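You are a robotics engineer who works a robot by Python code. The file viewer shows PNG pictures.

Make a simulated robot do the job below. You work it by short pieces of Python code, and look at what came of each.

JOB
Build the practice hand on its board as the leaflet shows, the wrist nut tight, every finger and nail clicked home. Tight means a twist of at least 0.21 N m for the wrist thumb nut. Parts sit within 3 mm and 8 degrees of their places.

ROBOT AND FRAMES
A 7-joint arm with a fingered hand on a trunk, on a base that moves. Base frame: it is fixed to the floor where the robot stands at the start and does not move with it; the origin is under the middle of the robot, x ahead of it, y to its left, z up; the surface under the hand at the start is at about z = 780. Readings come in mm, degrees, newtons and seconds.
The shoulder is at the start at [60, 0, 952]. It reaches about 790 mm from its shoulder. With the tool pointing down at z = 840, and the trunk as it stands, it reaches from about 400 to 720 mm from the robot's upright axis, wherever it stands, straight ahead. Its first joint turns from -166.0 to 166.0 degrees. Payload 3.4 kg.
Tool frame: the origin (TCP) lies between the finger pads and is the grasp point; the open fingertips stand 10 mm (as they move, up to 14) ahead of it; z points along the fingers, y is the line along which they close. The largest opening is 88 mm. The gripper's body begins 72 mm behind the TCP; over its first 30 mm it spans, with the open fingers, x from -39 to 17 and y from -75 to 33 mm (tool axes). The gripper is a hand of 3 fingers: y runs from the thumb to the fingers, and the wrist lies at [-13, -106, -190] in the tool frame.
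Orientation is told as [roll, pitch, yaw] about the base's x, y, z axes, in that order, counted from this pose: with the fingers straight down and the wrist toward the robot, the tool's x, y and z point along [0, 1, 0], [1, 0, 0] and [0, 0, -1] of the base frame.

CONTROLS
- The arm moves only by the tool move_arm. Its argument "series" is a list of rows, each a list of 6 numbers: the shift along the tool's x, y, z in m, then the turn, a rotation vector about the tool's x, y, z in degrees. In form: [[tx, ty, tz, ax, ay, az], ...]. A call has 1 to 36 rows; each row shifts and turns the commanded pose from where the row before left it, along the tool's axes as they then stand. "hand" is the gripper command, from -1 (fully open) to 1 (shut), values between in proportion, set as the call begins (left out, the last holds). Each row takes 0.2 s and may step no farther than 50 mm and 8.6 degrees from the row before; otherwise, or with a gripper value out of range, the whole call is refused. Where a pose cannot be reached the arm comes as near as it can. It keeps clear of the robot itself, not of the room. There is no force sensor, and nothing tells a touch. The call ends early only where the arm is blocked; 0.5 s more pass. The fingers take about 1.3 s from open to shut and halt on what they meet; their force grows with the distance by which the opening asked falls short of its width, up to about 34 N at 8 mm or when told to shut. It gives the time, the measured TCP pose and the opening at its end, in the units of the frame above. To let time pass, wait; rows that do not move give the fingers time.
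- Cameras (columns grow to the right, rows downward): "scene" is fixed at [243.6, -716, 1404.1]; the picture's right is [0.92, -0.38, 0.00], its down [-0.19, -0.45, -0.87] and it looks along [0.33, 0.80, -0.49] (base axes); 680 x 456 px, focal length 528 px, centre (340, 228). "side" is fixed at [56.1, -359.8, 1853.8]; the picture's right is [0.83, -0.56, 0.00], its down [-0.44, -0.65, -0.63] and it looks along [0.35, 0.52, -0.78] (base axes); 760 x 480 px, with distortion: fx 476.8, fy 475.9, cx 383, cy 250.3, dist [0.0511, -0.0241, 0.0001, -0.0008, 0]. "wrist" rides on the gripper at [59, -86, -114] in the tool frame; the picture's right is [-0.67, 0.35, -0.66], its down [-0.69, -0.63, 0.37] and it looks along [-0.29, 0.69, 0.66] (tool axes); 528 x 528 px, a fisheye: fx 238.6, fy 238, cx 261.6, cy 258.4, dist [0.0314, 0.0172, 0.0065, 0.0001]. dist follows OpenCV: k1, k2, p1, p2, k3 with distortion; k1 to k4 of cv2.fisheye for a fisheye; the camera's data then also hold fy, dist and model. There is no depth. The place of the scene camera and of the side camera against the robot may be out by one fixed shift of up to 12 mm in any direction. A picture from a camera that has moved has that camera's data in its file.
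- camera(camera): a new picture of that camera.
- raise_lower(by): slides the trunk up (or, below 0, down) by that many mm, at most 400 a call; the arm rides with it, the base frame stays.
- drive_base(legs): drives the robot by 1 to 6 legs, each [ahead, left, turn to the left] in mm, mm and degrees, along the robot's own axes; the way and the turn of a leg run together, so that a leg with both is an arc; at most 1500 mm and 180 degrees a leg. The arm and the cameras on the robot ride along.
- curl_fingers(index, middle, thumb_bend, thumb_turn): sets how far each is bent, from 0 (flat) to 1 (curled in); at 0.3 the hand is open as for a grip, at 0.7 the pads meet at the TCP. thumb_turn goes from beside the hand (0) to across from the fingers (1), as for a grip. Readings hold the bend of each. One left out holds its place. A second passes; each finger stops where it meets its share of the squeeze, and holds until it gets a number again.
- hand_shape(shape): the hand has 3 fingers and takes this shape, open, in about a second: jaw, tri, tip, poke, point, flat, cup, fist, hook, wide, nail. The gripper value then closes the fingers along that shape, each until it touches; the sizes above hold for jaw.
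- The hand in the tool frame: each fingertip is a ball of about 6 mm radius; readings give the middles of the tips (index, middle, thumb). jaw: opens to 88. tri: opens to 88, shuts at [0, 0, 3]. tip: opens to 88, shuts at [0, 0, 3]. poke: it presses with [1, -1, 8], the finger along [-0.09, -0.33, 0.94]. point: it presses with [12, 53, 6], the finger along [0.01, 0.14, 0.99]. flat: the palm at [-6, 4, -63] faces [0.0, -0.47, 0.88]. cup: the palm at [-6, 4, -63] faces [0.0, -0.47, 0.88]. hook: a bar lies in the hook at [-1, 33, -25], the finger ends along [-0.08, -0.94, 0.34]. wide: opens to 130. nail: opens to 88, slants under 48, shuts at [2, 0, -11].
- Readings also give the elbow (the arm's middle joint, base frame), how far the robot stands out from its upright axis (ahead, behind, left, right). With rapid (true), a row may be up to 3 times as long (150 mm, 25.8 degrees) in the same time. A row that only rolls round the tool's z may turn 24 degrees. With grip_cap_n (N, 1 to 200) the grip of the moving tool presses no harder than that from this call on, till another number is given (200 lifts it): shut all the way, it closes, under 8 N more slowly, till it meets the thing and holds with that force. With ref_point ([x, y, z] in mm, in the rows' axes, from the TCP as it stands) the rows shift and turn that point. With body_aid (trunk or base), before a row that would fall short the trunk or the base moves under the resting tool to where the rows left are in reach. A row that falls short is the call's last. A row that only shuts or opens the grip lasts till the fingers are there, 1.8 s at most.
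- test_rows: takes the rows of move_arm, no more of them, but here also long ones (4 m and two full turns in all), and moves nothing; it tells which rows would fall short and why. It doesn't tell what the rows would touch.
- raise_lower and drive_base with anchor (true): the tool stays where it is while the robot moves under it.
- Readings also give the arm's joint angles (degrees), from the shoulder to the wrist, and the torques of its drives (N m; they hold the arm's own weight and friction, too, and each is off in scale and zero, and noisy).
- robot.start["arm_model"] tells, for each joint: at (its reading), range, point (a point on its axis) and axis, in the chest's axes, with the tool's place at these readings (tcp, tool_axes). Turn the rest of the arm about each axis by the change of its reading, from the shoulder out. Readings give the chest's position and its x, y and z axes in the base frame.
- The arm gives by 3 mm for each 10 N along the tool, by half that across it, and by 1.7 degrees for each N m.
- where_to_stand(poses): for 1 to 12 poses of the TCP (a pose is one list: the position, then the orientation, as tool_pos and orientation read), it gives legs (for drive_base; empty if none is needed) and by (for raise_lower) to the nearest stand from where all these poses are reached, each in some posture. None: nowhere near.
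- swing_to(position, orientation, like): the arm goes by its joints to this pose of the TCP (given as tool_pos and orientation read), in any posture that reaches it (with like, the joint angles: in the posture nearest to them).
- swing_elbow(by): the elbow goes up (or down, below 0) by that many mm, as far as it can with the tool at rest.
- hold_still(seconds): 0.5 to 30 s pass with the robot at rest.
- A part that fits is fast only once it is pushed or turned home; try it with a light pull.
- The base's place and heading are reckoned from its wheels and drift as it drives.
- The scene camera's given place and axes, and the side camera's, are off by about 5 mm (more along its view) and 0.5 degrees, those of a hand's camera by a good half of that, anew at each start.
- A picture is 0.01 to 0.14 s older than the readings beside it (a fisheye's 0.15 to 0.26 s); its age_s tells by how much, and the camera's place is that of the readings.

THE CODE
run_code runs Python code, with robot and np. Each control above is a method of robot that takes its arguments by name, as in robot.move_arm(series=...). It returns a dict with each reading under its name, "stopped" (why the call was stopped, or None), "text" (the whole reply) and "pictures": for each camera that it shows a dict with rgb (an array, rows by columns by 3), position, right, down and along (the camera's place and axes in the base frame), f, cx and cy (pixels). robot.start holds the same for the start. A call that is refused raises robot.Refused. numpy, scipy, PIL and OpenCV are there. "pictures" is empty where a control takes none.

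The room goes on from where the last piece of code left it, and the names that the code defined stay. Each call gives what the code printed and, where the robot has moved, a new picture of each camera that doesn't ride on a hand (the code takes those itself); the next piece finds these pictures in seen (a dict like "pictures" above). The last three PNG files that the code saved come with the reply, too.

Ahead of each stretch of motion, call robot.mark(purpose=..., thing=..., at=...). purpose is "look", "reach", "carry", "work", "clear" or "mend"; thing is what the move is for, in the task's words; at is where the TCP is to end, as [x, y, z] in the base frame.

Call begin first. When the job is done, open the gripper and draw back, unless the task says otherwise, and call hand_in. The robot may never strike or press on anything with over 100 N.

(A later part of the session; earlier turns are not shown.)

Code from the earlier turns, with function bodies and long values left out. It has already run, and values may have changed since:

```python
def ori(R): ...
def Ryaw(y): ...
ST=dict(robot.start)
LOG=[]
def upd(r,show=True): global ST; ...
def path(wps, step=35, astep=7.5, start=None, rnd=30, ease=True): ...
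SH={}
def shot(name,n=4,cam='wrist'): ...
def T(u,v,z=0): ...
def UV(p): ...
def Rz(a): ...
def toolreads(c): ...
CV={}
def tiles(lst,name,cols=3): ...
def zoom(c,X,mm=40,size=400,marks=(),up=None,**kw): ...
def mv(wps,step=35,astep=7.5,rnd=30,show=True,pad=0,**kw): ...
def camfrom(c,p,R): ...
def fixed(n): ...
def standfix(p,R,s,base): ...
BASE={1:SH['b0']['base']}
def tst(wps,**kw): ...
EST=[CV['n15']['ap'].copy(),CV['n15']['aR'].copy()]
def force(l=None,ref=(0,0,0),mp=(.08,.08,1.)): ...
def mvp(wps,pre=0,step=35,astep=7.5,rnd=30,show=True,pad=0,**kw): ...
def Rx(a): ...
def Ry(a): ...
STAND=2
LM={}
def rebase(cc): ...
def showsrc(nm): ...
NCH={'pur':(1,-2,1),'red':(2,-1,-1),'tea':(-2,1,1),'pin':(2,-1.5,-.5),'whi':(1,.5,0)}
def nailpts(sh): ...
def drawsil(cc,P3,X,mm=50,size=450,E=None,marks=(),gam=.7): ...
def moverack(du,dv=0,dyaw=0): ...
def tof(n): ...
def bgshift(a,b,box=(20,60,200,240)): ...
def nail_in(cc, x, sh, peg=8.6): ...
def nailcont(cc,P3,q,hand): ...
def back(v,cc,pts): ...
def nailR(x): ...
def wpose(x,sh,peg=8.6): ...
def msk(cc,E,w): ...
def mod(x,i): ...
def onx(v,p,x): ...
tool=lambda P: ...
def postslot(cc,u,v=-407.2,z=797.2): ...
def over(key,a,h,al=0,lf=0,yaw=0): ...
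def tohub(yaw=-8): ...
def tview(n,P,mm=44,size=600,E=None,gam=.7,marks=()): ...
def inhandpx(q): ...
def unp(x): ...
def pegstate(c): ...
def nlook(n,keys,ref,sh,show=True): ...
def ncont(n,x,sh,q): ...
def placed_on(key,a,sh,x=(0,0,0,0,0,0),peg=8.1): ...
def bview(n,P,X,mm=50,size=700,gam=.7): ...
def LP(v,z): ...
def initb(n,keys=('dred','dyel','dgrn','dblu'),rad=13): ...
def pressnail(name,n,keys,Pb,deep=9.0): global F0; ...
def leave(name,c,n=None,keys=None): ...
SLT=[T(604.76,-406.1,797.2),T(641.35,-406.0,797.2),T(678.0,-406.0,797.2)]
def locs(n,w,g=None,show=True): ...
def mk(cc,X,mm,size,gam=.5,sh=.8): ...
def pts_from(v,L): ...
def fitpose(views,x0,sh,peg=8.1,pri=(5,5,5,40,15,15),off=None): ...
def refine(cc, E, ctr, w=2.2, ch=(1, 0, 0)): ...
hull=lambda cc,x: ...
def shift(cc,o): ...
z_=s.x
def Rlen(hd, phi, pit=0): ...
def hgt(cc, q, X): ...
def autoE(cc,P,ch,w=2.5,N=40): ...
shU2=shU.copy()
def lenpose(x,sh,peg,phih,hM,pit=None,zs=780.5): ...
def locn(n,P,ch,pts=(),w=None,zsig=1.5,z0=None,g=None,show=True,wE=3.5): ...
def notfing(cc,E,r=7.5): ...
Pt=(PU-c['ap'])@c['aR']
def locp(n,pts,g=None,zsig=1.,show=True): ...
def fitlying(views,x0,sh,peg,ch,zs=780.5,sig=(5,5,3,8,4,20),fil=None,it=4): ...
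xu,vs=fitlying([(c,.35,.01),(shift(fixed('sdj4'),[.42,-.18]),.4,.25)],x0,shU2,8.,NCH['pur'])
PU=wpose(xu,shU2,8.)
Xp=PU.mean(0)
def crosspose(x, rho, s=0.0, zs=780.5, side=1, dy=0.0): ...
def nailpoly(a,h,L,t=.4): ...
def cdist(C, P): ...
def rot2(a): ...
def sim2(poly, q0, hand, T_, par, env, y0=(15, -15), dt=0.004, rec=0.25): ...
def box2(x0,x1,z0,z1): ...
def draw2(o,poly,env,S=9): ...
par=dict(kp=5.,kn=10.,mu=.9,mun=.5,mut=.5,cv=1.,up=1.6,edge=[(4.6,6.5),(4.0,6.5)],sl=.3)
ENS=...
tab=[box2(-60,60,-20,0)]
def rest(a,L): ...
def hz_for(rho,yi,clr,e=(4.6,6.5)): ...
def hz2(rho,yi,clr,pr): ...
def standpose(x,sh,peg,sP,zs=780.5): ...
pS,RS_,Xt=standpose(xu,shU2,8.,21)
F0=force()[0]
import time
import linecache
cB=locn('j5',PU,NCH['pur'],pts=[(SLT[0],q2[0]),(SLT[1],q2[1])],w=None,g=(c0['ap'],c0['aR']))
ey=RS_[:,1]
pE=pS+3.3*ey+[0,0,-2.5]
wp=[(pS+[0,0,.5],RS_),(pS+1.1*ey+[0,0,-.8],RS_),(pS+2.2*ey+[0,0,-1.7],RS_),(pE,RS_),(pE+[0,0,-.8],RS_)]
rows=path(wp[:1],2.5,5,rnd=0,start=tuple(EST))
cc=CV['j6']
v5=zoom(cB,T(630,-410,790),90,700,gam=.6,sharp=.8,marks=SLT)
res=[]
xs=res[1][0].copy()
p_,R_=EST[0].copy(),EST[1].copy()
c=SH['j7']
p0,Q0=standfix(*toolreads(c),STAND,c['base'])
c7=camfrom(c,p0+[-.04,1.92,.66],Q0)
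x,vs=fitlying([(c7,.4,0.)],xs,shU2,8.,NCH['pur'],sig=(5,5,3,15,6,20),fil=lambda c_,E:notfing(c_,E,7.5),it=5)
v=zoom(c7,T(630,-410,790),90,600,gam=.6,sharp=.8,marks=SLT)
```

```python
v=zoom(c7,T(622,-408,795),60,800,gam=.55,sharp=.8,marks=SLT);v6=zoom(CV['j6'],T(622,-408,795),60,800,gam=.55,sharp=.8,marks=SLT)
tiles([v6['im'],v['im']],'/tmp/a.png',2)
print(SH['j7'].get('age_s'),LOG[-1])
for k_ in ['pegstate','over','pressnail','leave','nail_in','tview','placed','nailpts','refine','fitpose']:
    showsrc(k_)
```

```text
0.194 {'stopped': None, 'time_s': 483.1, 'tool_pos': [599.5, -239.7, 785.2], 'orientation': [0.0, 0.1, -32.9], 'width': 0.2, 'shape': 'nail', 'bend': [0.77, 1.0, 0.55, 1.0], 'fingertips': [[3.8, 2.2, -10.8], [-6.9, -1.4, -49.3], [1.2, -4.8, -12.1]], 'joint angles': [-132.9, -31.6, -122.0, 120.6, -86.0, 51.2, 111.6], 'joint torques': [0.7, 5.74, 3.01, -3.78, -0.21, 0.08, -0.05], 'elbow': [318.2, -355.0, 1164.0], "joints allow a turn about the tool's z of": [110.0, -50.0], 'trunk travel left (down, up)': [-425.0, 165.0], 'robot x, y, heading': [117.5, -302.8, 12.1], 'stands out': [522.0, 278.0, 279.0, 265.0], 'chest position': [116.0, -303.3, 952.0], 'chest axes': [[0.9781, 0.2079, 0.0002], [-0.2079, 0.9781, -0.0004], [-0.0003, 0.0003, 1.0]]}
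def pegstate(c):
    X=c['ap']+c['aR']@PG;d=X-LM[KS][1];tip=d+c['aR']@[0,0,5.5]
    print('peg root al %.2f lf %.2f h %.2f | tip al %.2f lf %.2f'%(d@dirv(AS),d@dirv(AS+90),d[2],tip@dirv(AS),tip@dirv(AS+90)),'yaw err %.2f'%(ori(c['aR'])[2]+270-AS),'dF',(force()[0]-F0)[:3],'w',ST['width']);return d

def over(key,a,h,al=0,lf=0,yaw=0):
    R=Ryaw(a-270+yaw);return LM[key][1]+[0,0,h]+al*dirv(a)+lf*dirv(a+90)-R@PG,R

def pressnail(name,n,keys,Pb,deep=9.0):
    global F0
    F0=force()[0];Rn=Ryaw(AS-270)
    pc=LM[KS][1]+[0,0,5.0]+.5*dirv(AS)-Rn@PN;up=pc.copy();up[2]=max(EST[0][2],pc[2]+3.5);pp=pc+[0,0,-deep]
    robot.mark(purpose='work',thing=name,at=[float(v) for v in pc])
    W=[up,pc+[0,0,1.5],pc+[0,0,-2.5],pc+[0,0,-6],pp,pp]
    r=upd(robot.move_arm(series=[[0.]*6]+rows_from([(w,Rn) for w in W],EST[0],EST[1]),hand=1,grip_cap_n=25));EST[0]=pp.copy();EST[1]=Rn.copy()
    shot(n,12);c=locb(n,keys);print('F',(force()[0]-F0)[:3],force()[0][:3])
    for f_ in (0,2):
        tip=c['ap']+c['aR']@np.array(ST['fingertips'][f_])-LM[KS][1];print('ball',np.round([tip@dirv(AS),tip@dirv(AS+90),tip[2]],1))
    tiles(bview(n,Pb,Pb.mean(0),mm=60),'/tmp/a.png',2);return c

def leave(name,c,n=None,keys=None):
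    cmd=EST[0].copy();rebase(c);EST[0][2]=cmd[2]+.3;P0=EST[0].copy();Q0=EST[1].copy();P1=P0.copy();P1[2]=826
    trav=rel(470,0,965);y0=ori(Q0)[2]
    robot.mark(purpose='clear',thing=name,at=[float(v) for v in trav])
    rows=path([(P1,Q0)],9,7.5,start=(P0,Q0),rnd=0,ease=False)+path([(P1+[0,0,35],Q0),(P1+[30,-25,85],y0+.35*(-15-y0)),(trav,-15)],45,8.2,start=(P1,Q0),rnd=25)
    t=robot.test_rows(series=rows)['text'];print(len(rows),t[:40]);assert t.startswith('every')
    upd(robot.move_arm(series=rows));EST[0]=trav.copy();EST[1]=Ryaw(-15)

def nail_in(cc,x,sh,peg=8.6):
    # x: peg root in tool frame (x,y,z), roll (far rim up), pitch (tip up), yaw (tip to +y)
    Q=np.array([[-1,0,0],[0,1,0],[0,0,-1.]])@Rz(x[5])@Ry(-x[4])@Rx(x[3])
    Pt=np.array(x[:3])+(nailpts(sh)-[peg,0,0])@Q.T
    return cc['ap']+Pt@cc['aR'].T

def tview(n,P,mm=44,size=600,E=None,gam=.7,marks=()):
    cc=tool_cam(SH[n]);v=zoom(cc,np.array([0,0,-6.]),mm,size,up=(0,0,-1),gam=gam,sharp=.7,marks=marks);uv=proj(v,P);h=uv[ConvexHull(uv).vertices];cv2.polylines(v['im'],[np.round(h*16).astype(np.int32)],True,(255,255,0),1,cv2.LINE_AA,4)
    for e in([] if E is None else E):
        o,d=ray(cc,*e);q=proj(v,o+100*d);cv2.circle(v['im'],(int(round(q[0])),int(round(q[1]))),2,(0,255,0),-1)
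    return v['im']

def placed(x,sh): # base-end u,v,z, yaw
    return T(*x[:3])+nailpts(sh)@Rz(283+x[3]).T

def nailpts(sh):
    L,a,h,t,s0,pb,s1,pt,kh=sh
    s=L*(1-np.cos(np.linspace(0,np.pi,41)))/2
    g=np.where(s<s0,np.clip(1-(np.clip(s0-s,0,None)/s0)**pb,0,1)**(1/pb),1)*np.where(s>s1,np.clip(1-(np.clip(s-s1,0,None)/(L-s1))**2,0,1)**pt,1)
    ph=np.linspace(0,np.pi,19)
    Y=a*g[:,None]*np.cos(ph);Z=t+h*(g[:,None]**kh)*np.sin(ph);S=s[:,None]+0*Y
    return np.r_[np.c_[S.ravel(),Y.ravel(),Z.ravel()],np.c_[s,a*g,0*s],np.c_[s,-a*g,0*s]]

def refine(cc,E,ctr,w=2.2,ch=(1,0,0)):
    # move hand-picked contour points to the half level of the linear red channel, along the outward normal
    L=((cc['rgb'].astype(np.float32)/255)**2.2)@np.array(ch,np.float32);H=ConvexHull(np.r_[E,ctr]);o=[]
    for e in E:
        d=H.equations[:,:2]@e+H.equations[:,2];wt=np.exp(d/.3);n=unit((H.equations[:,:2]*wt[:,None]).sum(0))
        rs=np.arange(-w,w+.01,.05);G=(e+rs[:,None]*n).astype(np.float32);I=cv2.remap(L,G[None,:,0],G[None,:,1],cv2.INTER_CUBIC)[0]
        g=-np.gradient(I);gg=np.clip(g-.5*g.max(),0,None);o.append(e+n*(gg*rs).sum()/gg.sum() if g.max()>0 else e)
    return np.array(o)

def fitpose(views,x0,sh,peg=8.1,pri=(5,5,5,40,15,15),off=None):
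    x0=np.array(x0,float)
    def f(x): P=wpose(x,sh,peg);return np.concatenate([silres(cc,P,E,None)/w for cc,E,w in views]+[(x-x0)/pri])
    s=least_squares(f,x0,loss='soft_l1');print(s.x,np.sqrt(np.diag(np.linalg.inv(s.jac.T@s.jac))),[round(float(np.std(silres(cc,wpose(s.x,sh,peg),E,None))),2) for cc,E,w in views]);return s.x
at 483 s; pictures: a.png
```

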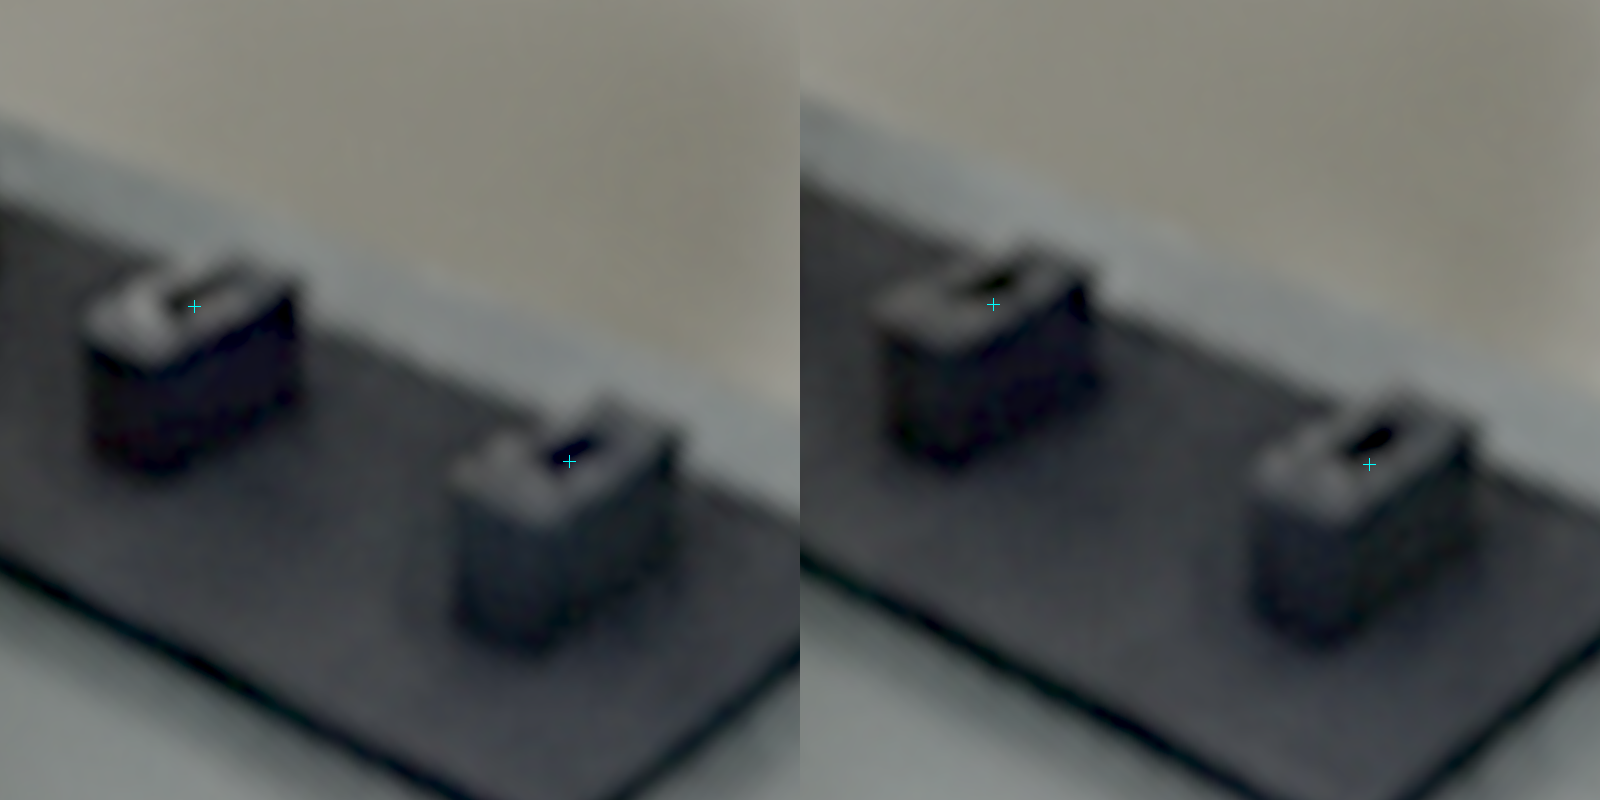

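```python
q7=pts_from(v,[(572,440),(190,283)]);q6=pts_from(v6,[(573,452),(195,296)])
c7=locp('j7',[(SLT[0],q7[0]),(SLT[1],q7[1])]);c6=locp('j6',[(SLT[0],q6[0]),(SLT[1],q6[1])])
CURP=(c7['ap'],c7['aR'])
x7,vs=fitlying([(c7,.4,0.)],xs,shU2,8.,NCH['pur'],sig=(5,5,3,15,6,20),fil=lambda c_,E:notfing(c_,E,7.5),it=5)
# with the scene camera
sc=SH['scj7'];print(sc.keys());print(z_[5:7])
tiles([drawsil(c7,wpose(x7,shU2,8.),T(*x7[:3]),56,600,E=vs[0][1]),drawsil(shift(fixed(sc) if False else sc,np.zeros(2)),wpose(x7,shU2,8.),T(*x7[:3]),80,600)],'/tmp/a.png',2)
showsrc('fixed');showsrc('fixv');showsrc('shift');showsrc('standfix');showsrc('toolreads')
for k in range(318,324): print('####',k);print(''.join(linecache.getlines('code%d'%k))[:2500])
```

```text
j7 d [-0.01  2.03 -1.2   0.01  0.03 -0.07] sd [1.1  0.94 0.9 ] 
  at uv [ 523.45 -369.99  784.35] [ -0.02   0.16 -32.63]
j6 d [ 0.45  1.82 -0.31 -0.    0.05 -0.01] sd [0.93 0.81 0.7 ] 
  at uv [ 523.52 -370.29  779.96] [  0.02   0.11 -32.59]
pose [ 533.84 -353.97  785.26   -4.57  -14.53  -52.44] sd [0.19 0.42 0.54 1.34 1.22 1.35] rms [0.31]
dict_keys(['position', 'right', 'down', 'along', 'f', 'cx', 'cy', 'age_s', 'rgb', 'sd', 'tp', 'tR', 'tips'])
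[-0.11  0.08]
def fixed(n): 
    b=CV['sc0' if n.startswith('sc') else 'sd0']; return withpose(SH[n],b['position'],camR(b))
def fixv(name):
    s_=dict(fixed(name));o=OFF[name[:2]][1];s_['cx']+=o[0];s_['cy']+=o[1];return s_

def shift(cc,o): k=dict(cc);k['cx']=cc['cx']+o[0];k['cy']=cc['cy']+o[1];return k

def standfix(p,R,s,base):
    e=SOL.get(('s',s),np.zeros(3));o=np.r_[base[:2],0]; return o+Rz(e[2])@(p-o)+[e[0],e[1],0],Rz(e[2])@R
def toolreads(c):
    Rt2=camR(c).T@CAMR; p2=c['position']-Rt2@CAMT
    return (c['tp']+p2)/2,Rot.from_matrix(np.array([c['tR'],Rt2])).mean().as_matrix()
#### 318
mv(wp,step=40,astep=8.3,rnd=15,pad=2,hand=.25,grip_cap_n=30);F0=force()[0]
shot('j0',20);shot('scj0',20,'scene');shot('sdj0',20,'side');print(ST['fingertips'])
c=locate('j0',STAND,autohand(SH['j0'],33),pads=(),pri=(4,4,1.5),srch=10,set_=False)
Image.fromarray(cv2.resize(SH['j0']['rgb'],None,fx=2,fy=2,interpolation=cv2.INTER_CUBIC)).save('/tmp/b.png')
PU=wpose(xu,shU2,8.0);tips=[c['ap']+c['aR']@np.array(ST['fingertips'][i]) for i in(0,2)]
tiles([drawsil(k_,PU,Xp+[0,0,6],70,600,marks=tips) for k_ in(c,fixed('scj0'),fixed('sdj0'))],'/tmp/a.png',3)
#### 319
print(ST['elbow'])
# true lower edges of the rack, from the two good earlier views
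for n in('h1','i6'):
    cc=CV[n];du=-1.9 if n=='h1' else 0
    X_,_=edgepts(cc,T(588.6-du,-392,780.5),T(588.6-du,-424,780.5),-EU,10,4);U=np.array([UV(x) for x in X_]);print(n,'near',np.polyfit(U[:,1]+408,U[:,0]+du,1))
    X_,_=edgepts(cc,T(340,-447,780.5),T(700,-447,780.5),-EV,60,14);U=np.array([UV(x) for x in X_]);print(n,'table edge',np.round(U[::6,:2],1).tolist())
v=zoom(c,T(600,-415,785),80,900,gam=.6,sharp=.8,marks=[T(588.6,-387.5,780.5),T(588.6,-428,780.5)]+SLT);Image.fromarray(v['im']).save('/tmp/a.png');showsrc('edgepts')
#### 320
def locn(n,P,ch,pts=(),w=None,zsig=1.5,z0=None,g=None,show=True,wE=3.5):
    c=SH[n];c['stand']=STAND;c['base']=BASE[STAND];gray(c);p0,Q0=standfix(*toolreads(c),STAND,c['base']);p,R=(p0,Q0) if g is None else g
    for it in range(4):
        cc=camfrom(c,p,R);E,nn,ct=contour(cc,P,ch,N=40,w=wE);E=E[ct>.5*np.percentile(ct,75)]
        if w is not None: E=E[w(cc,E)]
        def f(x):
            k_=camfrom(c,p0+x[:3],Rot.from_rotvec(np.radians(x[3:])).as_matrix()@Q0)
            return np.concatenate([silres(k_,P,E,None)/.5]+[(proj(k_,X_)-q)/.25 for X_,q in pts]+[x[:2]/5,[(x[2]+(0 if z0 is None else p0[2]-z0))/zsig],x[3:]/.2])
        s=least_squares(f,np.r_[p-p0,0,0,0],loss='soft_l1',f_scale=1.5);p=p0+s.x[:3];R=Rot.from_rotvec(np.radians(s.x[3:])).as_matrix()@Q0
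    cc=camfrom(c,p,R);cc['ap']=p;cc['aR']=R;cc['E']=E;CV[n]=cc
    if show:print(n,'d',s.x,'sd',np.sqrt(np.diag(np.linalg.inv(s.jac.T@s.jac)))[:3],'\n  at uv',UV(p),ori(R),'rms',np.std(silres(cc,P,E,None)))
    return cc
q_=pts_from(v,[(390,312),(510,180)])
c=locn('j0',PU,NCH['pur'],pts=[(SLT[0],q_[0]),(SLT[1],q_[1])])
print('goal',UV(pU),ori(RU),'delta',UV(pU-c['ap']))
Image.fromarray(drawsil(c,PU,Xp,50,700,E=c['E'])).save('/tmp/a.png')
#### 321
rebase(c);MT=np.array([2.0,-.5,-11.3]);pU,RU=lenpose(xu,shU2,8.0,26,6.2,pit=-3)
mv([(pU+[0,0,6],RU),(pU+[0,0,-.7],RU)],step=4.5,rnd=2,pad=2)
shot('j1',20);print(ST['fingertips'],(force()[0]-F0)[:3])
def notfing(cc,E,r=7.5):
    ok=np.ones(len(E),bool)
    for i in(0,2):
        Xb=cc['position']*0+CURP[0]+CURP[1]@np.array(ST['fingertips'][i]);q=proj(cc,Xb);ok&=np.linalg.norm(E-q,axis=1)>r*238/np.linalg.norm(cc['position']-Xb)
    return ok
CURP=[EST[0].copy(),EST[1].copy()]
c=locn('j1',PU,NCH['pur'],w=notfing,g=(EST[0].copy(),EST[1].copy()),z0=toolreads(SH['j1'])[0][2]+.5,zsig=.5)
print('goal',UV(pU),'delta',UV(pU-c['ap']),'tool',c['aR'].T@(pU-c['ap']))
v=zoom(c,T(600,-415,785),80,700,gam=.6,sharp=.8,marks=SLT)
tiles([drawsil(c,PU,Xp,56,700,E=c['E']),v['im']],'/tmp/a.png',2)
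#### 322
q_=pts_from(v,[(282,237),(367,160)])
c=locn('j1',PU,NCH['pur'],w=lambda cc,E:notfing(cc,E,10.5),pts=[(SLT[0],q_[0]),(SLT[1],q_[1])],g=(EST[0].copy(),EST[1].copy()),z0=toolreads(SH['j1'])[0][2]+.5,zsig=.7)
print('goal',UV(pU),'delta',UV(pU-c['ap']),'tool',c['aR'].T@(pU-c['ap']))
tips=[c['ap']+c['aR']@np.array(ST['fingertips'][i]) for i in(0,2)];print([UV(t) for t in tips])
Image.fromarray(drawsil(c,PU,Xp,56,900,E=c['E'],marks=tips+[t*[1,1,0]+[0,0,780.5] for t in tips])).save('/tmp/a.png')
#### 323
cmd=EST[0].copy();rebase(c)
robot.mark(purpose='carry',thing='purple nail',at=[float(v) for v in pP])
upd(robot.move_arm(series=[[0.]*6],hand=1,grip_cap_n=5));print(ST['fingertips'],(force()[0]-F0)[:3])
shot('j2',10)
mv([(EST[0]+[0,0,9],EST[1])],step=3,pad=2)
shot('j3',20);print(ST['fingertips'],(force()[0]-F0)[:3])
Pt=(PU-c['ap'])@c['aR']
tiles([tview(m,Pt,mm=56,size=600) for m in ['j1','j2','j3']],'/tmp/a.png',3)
at 483 s; pictures: a.png
```

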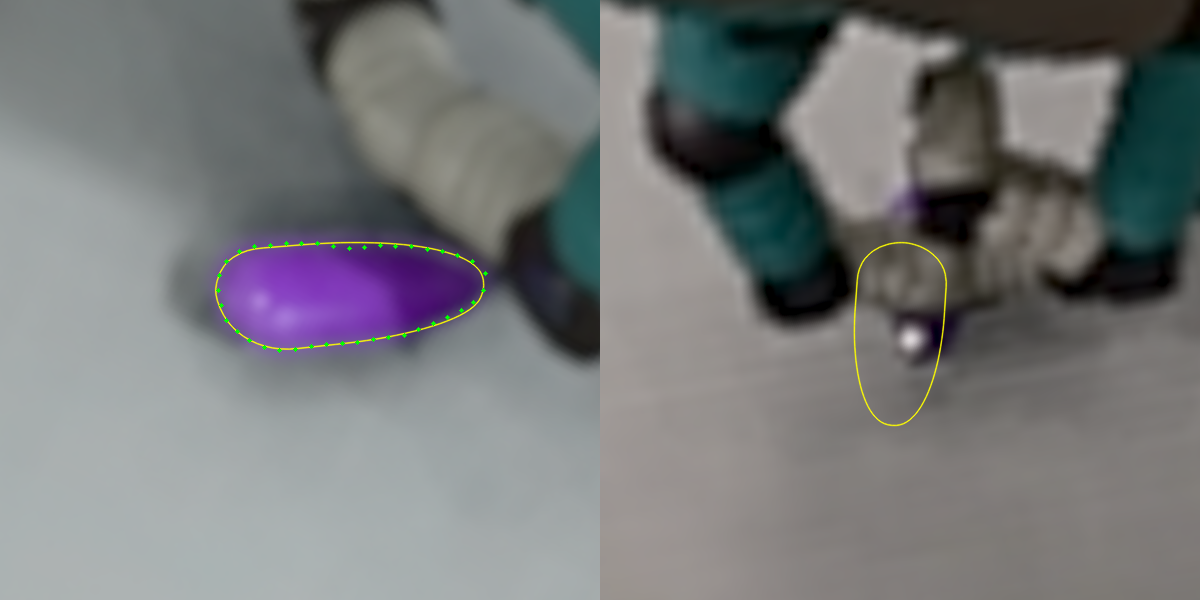

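```python
t0=time.time();OUT={}
print(par,ENS[0])
plU4=nailpoly(5.95,3.4,4.3)
for rho in(2,-2,-6):
  for clr in(.3,1.5):
    res=[]
    for off in(-.7,.7):
      for k_,pr in enumerate(ENS):
        o=sim2(plU4,[off,4.3,0],lambda t:(0,hz2(rho,10,clr,pr)+np.clip(t-1,0,1)*8,rho,5),2.6,pr,tab,y0=(13.5,-13.5),dt=.005);OUT[rho,clr,off,k_]=o
        res.append((round(np.degrees(o[4][1][2])),round(o[-1][1][1],1),round(np.degrees(o[-1][1][2]))))
    print('upright',rho,clr,str(res).replace('np.float64',''))
print(time.time()-t0)
tiles([draw2(OUT[-2,.3,off,k_][i],plU4,tab) for off in(-.7,.7) for k_ in(0,1) for i in(1,2,3,4,-1)],'/tmp/a.png',5)
```

```text
{'kp': 5.0, 'kn': 10.0, 'mu': 0.9, 'mun': 0.5, 'mut': 0.5, 'cv': 1.0, 'up': 1.6, 'edge': [(4.6, 6.5), (4.0, 6.5)], 'sl': 0.3} {'kp': 5.0, 'kn': 10.0, 'mu': 0.45, 'mun': 0.45, 'mut': 0.5, 'cv': 0.3, 'up': 2.2, 'edge': [(4.6, 6.5), (3.6, 6.5)], 'sl': 0.3}
upright 2 0.3 [(5, (10.2), -16), (46, (10.4), 66), (1, (9.8), -11), (7, (10.2), -16), (47, (10.4), 66), (18, (11.8), 14)]
upright 2 1.5 [(-2, (5.8), 78), (-4, (11.3), -14), (1, (11.0), -10), (-2, (5.8), 77), (-4, (11.3), -14), (4, (11.0), -10)]
upright -2 0.3 [(1, (9.8), -12), (25, (9.8), 71), (-2, (9.4), -7), (1, (9.8), -12), (25, (9.8), 71), (3, (9.4), -7)]
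upright -2 1.5 [(0, (11.0), -12), (6, (10.9), -10), (0, (10.6), -6), (1, (11.0), -12), (6, (10.9), -10), (1, (10.6), -6)]
upright -6 0.3 [(-2, (9.4), -8), (-1, (9.3), -6), (-14, (5.4), -137), (-1, (9.4), -8), (-1, (9.3), -6), (1, (9.0), -3)]
upright -6 1.5 [(-1, (10.6), -8), (0, (10.5), -6), (-5, (10.2), -3), (-1, (10.6), -8), (0, (10.5), -6), (-3, (10.2), -3)]
25.955185174942017
at 483 s; pictures: a.png
```

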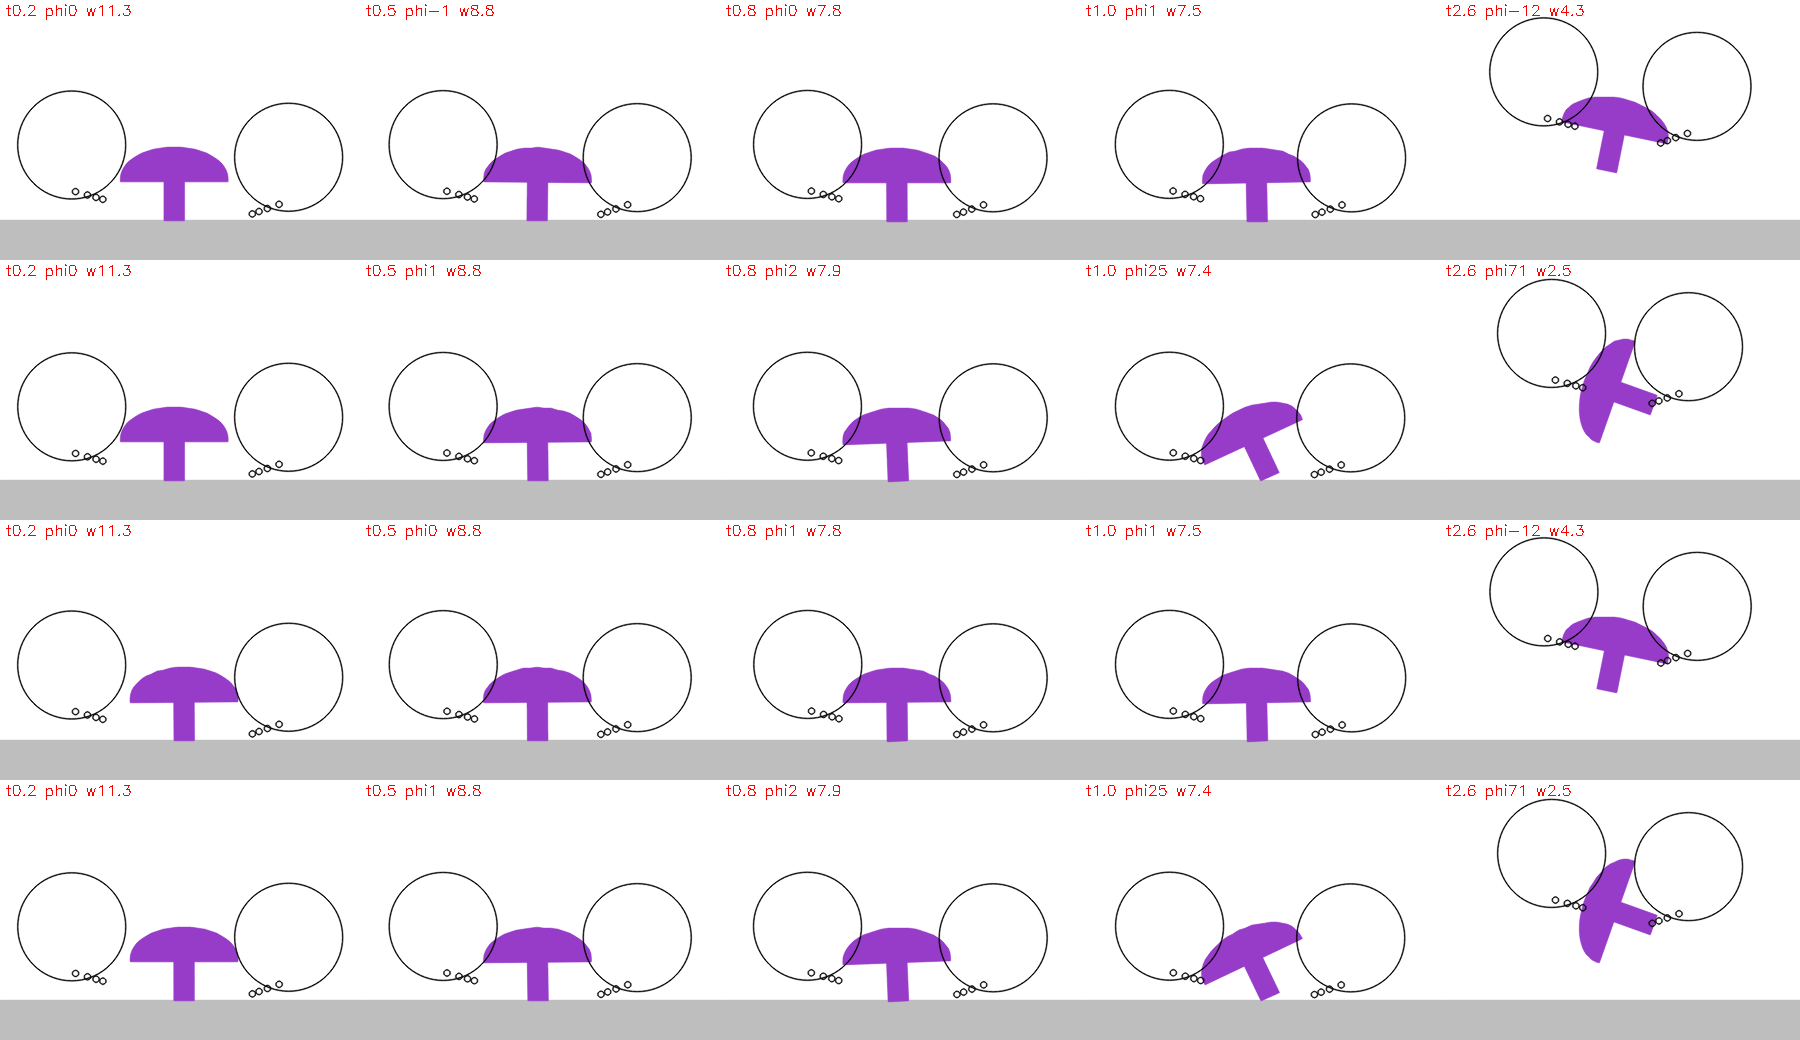

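```python
t0=time.time()
for rho in(-3,-5,-7):
  for clr in(.9,1.6,2.3):
    res=[]
    for cap in(4,6):
      for k_,pr in enumerate(ENS):
        o=sim2(plU4,[.5,4.3,0],lambda t:(0,hz2(rho,10,clr,pr)+np.clip(t-1.1,0,1)*8,rho,cap),2.6,pr,tab,y0=(13.5,-13.5),dt=.005)
        res.append((round(np.degrees(o[4][1][2])),round(o[-1][1][1],1),round(np.degrees(o[-1][1][2]))))
    print('upright',rho,clr,str(res).replace('np.float64',''))
print(time.time()-t0)
print([ (round(l['time_s']),l['width'],l['fingertips'][0],l['fingertips'][2]) for l in LOG if l.get('shape')=='nail' and 3<l['width']<25][-40:])
```

```text
upright -3 0.9 [(2, (10.3), -10), (18, (5.6), 119), (3, (9.9), -6), (3, (10.3), -11), (17, (10.2), -10), (3, (9.9), -6)]
upright -3 1.6 [(0, (11.0), -10), (2, (10.9), -9), (-1, (10.6), -6), (1, (11.0), -12), (3, (10.9), -9), (-1, (10.6), -6)]
upright -3 2.3 [(-4, (11.7), -10), (-3, (11.6), -9), (2, (11.3), -6), (-5, (11.7), -10), (-4, (11.6), -9), (2, (11.3), -6)]
upright -5 0.9 [(1, (10.1), -8), (3, (10.0), -7), (-1, (9.7), -4), (0, (10.1), -9), (4, (10.0), -8), (-1, (9.7), -4)]
upright -5 1.6 [(0, (10.8), -8), (1, (10.7), -7), (-1, (10.4), -4), (1, (10.8), -9), (3, (10.7), -8), (0, (10.4), -4)]
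upright -5 2.3 [(-1, (11.5), -8), (0, (11.4), -7), (-2, (11.1), -4), (-2, (11.5), -8), (-1, (11.4), -7), (-2, (11.1), -4)]
upright -7 0.9 [(-3, (9.9), -6), (-3, (9.8), -5), (-1, (9.5), -2), (-3, (9.9), -7), (-5, (6.6), -136), (-2, (9.5), -2)]
upright -7 1.6 [(0, (10.6), -6), (1, (10.5), -5), (-2, (10.2), -2), (-1, (10.6), -7), (-1, (10.5), -5), (-3, (10.2), -2)]
upright -7 2.3 [(-2, (11.3), -6), (-3, (11.2), -5), (-2, (10.9), -2), (-1, (11.3), -6), (-6, (11.2), -5), (-2, (10.9), -2)]
41.82894253730774
[(352, 9.9, [3.1, 10.5, -10.7], [4.0, -12.0, -11.9]), (355, 9.8, [3.1, 10.5, -10.7], [4.0, -12.0, -11.9]), (356, 8.2, [2.9, 10.1, -9.7], [3.7, -11.3, -12.7]), (357, 7.7, [2.9, 10.1, -9.7], [1.9, -11.0, -11.6]), (358, 8.4, [2.7, 8.8, -10.1], [1.9, -11.0, -11.6]), (361, 22.7, [1.5, 16.8, -11.4], [0.7, -16.9, -11.5]), (365, 19.3, [2.2, 16.3, -10.4], [2.6, -16.0, -10.7]), (367, 9.6, [3.7, 8.9, -11.1], [1.7, -12.9, -12.2]), (369, 9.6, [3.7, 8.9, -11.1], [1.7, -12.9, -12.2]), (371, 22.0, [1.8, 15.8, -11.2], [2.4, -17.9, -11.3]), (383, 17.7, [2.2, 14.7, -10.6], [2.4, -15.9, -11.4]), (385, 9.3, [3.4, 9.6, -10.2], [1.6, -12.0, -11.4]), (385, 9.0, [3.4, 9.6, -10.2], [1.6, -12.0, -11.4]), (386, 9.0, [3.4, 9.6, -10.2], [1.6, -12.0, -11.4]), (386, 9.7, [3.4, 9.6, -10.2], [1.6, -12.0, -11.4]), (389, 19.8, [1.9, 15.8, -9.9], [1.7, -17.6, -11.9]), (395, 19.2, [1.4, 16.0, -10.5], [1.9, -16.5, -12.0]), (397, 6.2, [2.7, 7.4, -10.3], [2.4, -12.8, -12.7]), (404, 18.5, [2.1, 15.9, -9.9], [2.0, -15.9, -12.3]), (405, 13.1, [2.0, 10.9, -10.0], [2.0, -15.9, -12.3]), (408, 8.4, [3.1, 7.7, -10.2], [1.9, -13.9, -11.8]), (410, 14.7, [1.7, 14.0, -9.5], [1.9, -15.1, -10.5]), (414, 14.7, [1.7, 14.0, -9.5], [1.9, -15.1, -10.5]), (416, 14.7, [1.7, 14.0, -9.5], [1.9, -15.1, -10.5]), (418, 14.7, [1.7, 14.0, -9.5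], [1.9, -15.1, -10.5]), (420, 14.7, [1.7, 14.0, -9.5], [1.9, -15.1, -10.5]), (421, 5.6, [2.6, 7.2, -10.9], [1.7, -10.3, -12.7]), (423, 5.0, [3.8, 7.2, -10.0], [1.7, -10.3, -12.7]), (426, 4.7, [2.6, 6.8, -11.5], [1.7, -10.3, -12.7]), (431, 4.4, [2.6, 6.8, -11.5], [1.7, -10.3, -12.7]), (433, 4.4, [2.6, 6.8, -11.5], [1.7, -10.3, -12.7]), (434, 4.4, [2.6, 6.8, -11.5], [1.7, -10.3, -12.7]), (436, 4.4, [2.6, 6.8, -11.5], [1.7, -10.3, -12.7]), (436, 4.4, [2.6, 6.8, -11.5], [1.7, -10.3, -12.7]), (438, 14.4, [2.2, 13.0, -10.5], [2.1, -12.7, -12.1]), (452, 18.4, [2.0, 14.3, -10.2], [2.2, -15.4, -10.9]), (453, 18.3, [2.0, 15.6, -11.5], [2.2, -15.4, -10.9]), (455, 12.3, [1.8, 11.8, -10.0], [2.0, -13.3, -12.3]), (472, 7.6, [3.1, 7.4, -11.9], [1.6, -11.7, -12.1]), (475, 21.1, [2.3, 17.4, -9.5], [1.8, -17.5, -11.7])]
at 483 s; pictures: none, as the robot has not moved
```

```python
xs=(x7+x)/2;xs[2]=785.05;xs[3]=0;xs[4]=-13.5;print(xs)
def uppose(x,rho=-5,th=10,lev=3.3,xp=2.3,yp=-.4):
    hd=283+x[5];R=Ryaw(hd-270)@Ry(th)@Rx(rho);Q=Rz(hd)@Ry(-x[4]);X=T(*x[:3])+lev*Q[:,2]
    return X-R@np.array([xp,yp,-10.5]),R
pG,RG=uppose(xs);print(UV(pG),ori(RG),[np.round(UV(pG+RG@np.array(t_)),1) for t_ in([-2.5,9.7,-4],[6.5,9.7,-4],[-2.5,-10,-5.4],[2,-30,-7])])
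EST[0]=(c7['ap']+CV['j6']['ap']*0);EST[0]=standfix(*toolreads(SH['j7']),STAND,BASE[STAND])[0]+[.1,1.9,-.2];EST[1]=c7['aR'].copy();p_=EST[0].copy()
robot.mark(purpose='reach',thing='purple nail',at=[float(v_) for v_ in pG])
wp=[(p_+[0,0,3],EST[1]),(pG+[0,0,11],RG),(pG+[0,0,7],RG)]
t_=tst(wp,step=6,astep=5,rnd=2)
```

```text
[ 534.12 -354.88  785.05    0.    -13.5   -53.17]
[ 533.92 -356.67  777.59] [ 10.04  -4.92 -41.04] [array([ 536.9, -366.1,  781.9]), array([ 544. , -360.8,  783.5]), array([ 525.1, -350.3,  781.6]), array([ 516.6, -331.5,  782.2])]
5 every row is in reach
fingertips at the last pose, as now bent (base frame): [[608.0, -223.0, 797.0], [591.0, -232.0, 832.0], [600.0, -221.0, 797.0]]
at 483 s; pictures: scene, side
```

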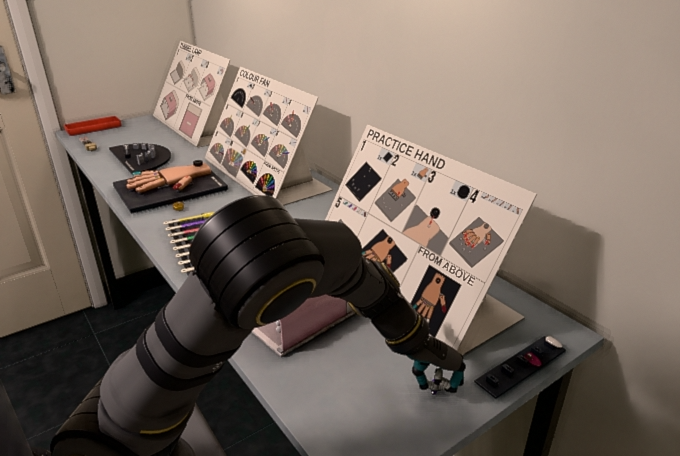

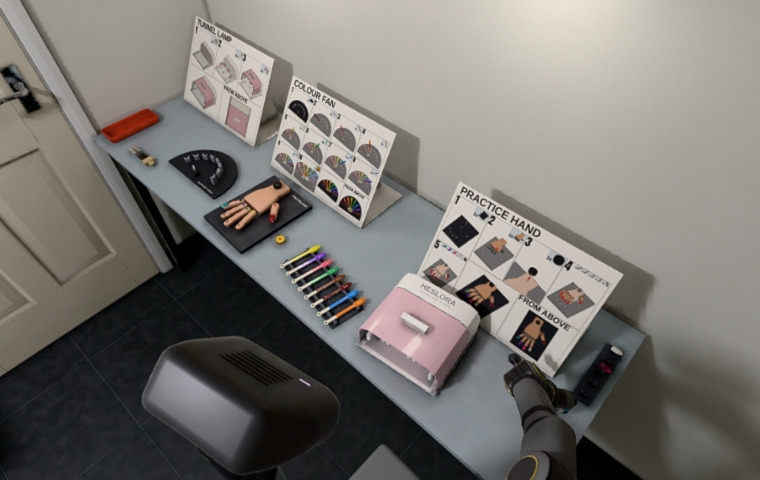

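```python
mvp(wp,pre=0,step=5,astep=5,rnd=2,pad=3,hand=.57,grip_cap_n=20)
F0=force()[0]
shot('j8',20);shot('scj8',20,'scene');print(ST['fingertips'])
PU=wpose(xs,shU2,8.);Xp=T(*xs[:3]);CURP=[EST[0].copy(),EST[1].copy()]
c=locn('j8',PU,NCH['pur'],w=lambda cc,E:notfing(cc,E,7.5),g=(EST[0].copy(),EST[1].copy()),z0=toolreads(SH['j8'])[0][2],zsig=.6)
print('goal',UV(pG),'tool',c['aR'].T@(pG+[0,0,7]-c['ap']))
tips=[c['ap']+c['aR']@np.array(ST['fingertips'][i]) for i in(0,2)]
v=zoom(c,T(622,-408,795),70,600,gam=.55,sharp=.8,marks=SLT)
tiles([drawsil(c,PU,Xp,56,600,E=c['E'],marks=tips),v['im'],drawsil(shift(fixed('scj8'),z_[5:7]),PU,Xp,70,600,marks=tips)],'/tmp/a.png',3)
```

```text
t 485.0 pos [606.3, -224.0, 785.2] ori [9.9, -5.1, -41.1] w 17.5 stop None 
  q [-134.1, -33.6, -120.5, 124.1, -97.7, 54.7, 134.7] base [117.5, -302.8, 12.1] trunk [-425.0, 165.0]
[[1.9, 14.5, -10.6], [-6.6, -2.5, -40.5], [1.9, -15.4, -11.7]]
j8 d [ 0.82  1.64  0.35 -0.06  0.03  0.02] sd [0.27 0.45 0.56] 
  at uv [ 534.04 -356.8   785.08] [  9.93  -5.08 -40.75] rms 0.20098175593665704
goal [ 533.92 -356.67  777.59] tool [-0.1  -0.22  0.46]
at 485 s; pictures: scene, side, a.png
```

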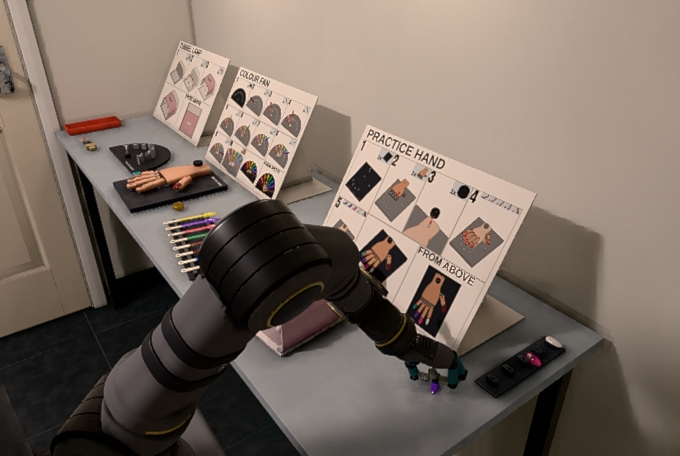

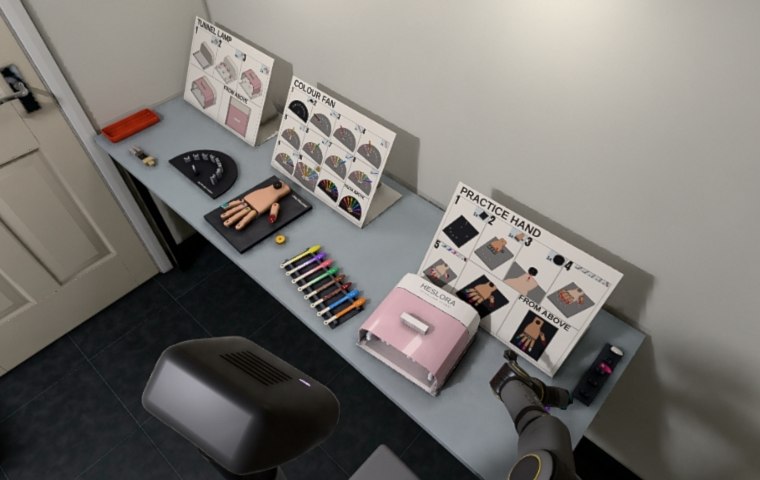

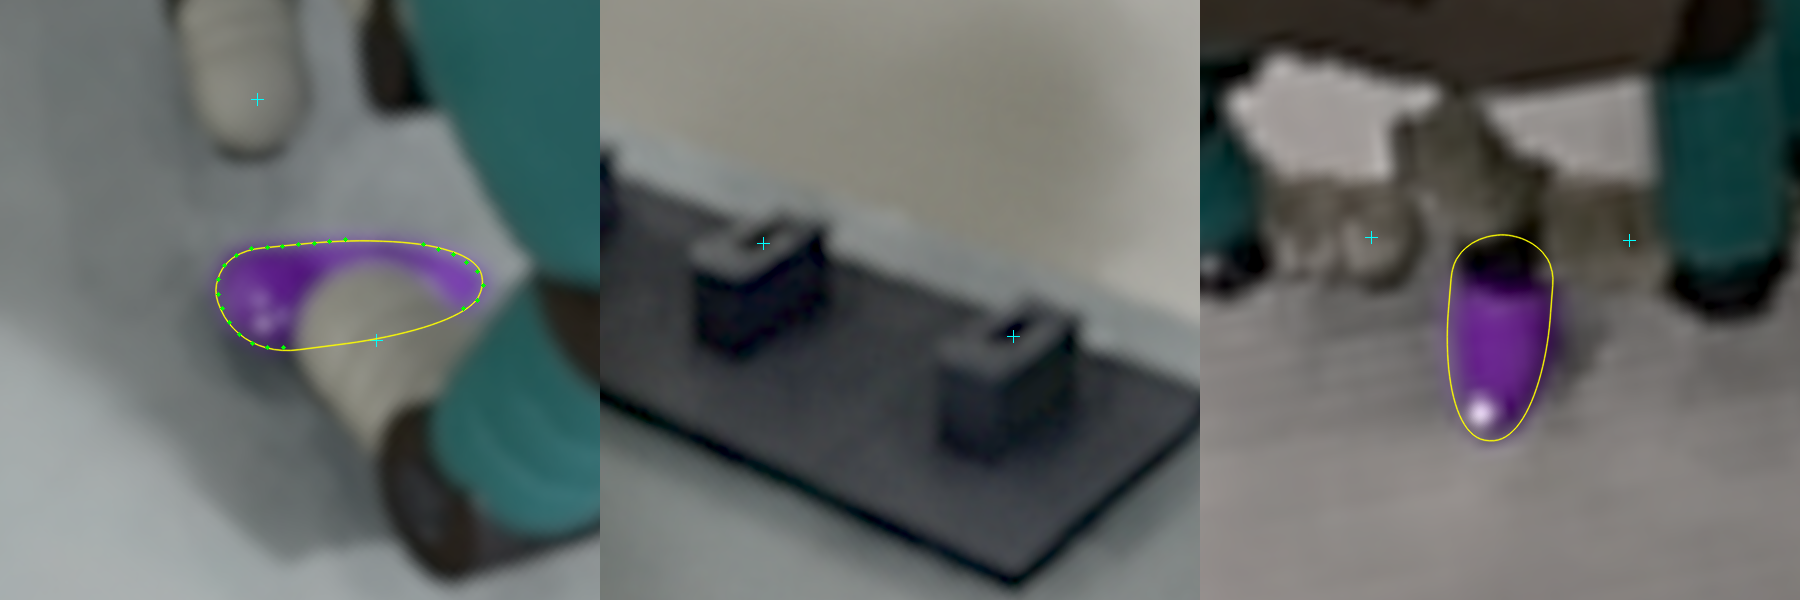

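```python
q_=pts_from(v,[(410,330),(158,236)])
c=locn('j8',PU,NCH['pur'],w=lambda cc,E:notfing(cc,E,7.5),pts=[(SLT[0],q_[0]),(SLT[1],q_[1])],g=(EST[0].copy(),EST[1].copy()),z0=toolreads(SH['j8'])[0][2],zsig=.8)
print('tool',c['aR'].T@(pG+[0,0,7]-c['ap']))
EST[0]=EST[0]+.8*(c['ap']-EST[0])
mv([(pG+[0,0,2.5],RG),(pG,RG)],step=3,rnd=1,pad=3)
shot('j9',20);shot('scj9',20,'scene');print(ST['fingertips'],(force()[0]-F0)[:3]);CURP=[EST[0].copy(),EST[1].copy()]
c=locn('j9',PU,NCH['pur'],w=lambda cc,E:notfing(cc,E,7.5),g=(EST[0].copy(),EST[1].copy()),z0=toolreads(SH['j9'])[0][2],zsig=.6)
print('goal',UV(pG),'tool',c['aR'].T@(pG-c['ap']))
tips=[c['ap']+c['aR']@np.array(ST['fingertips'][i]) for i in(0,2)]
v=zoom(c,T(622,-408,795),70,600,gam=.55,sharp=.8,marks=SLT)
tiles([drawsil(c,PU,Xp,56,600,E=c['E'],marks=tips),v['im'],drawsil(shift(fixed('scj9'),z_[5:7]),PU,Xp,70,600,marks=tips)],'/tmp/a.png',3)
```

```text
j8 d [ 1.11  1.07 -0.39 -0.01  0.26 -0.08] sd [0.25 0.37 0.46] 
  at uv [ 534.19 -357.42  784.34] [  9.82  -4.88 -40.84] rms 0.20531536622611118
tool [ 0.28 -0.74 -0.27]
t 486.5 pos [605.7, -222.1, 778.0] ori [9.9, -5.0, -41.1] w 17.5 stop None 
  q [-135.0, -34.8, -121.5, 124.2, -99.2, 55.1, 136.0] base [117.5, -302.8, 12.1] trunk [-425.0, 165.0]
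[[1.9, 14.5, -10.6], [-6.6, -2.5, -40.5], [1.9, -15.4, -11.7]] [0.03 0.02 0.04]
j9 d [ 0.5   1.24  0.03 -0.11  0.04  0.09] sd [0.26 0.43 0.5 ] 
  at uv [ 533.54 -355.73  778.44] [  9.88  -5.02 -40.68] rms 0.2670898371834115
goal [ 533.92 -356.67  777.59] tool [-0.4   0.91  0.88]
at 487 s; pictures: scene, side, a.png
```

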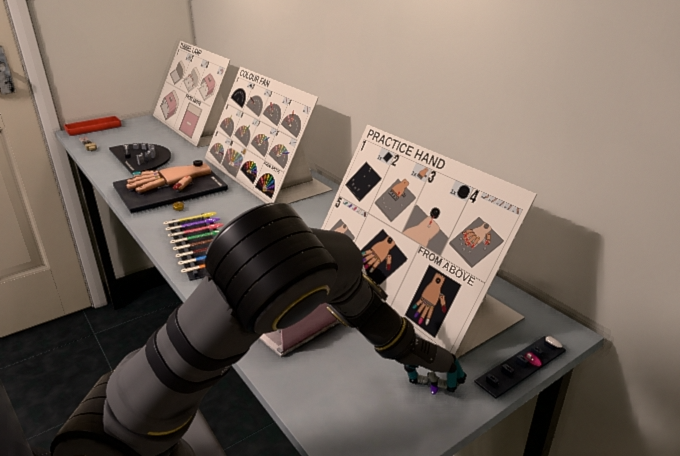

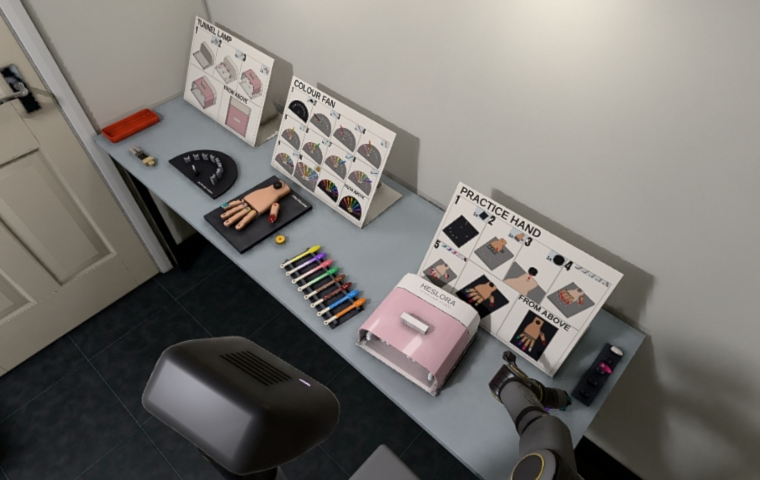

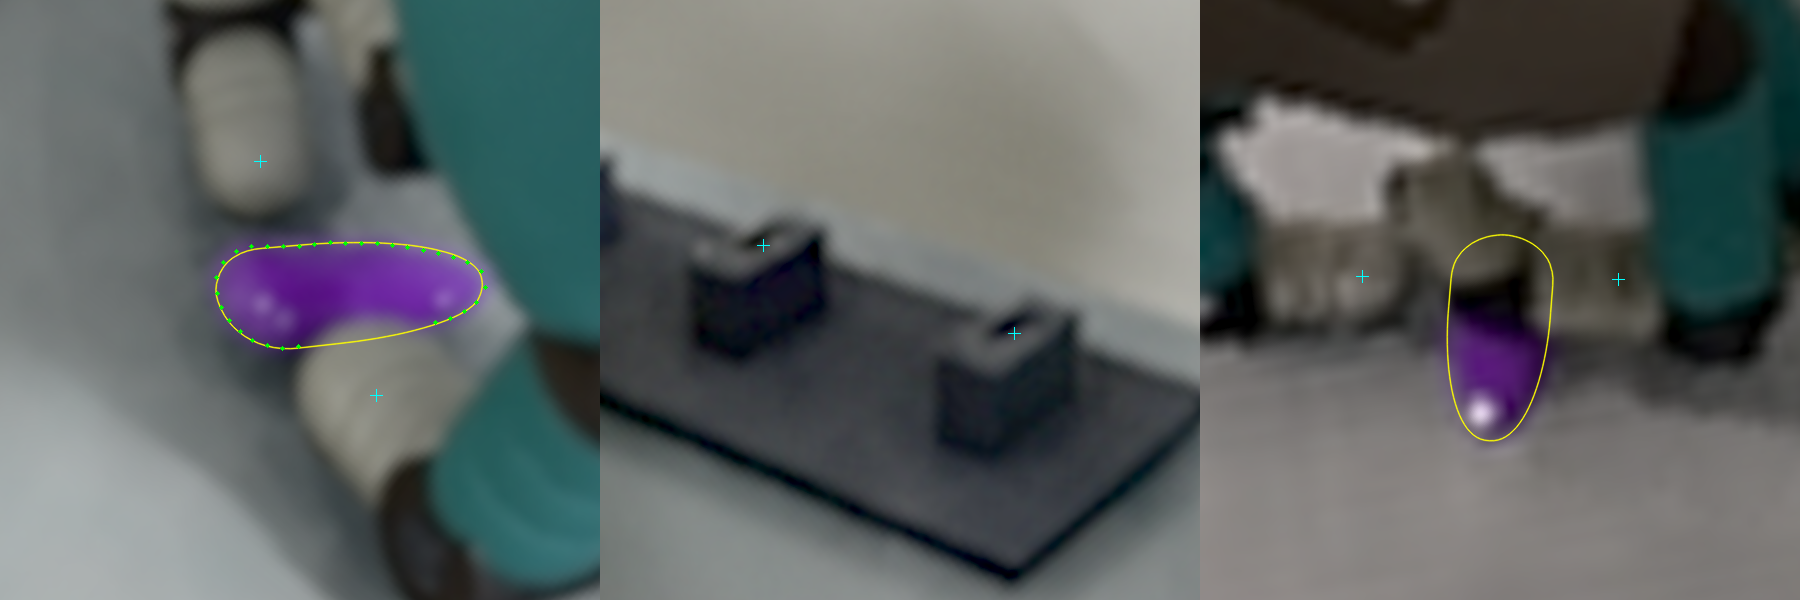

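```python
cmd=EST[0].copy()
mv([(cmd+RG@np.array([-.3,.9,.4]),RG)],step=3,pad=2)
shot('j10',10);CURP=[EST[0].copy(),EST[1].copy()]
c=locn('j10',PU,NCH['pur'],w=lambda cc,E:notfing(cc,E,7.5),g=(pG,RG),z0=toolreads(SH['j10'])[0][2]+.3,zsig=.5)
e_=c['aR'].T@(pG-c['ap']);print('tool',e_,(force()[0]-F0)[:3])
assert abs(e_[1])<.9 and abs(e_[2])<.9
robot.mark(purpose='carry',thing='purple nail',at=[float(v_) for v_ in LM['sblu'][1]])
upd(robot.move_arm(series=[[0.]*6],hand=1,grip_cap_n=5));print(ST['fingertips'],(force()[0]-F0)[:3])
shot('j11',20);shot('scj11',20,'scene')
Pt=(PU-c['ap'])@c['aR']
tiles([tview(m,Pt,mm=56,size=600) for m in ['j10','j11']]+[drawsil(shift(fixed('scj11'),z_[5:7]),PU,Xp,70,600)],'/tmp/a.png',3)
```

```text
t 487.2 pos [606.2, -221.8, 778.3] ori [9.9, -5.0, -41.1] w 17.5 stop None 
  q [-134.8, -34.8, -121.5, 124.2, -99.3, 55.0, 135.9] base [117.5, -302.8, 12.1] trunk [-425.0, 165.0]
j10 d [ 0.01  0.52  0.29 -0.08  0.03  0.07] sd [0.24 0.38 0.44] 
  at uv [ 533.55 -356.36  778.51] [  9.91  -4.98 -40.69] rms 0.263442829944249
tool [-0.05  0.39  0.96] [ 0.39 -0.18 -0.45]
Traceback (most recent call last):
  File "code345", line 6, in <module>
    assert abs(e_[1])<.9 and abs(e_[2])<.9
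           ^^^^^^^^^^^^^^^^^^^^^^^^^^^^^^^
AssertionError
at 487 s; pictures: scene, side
```

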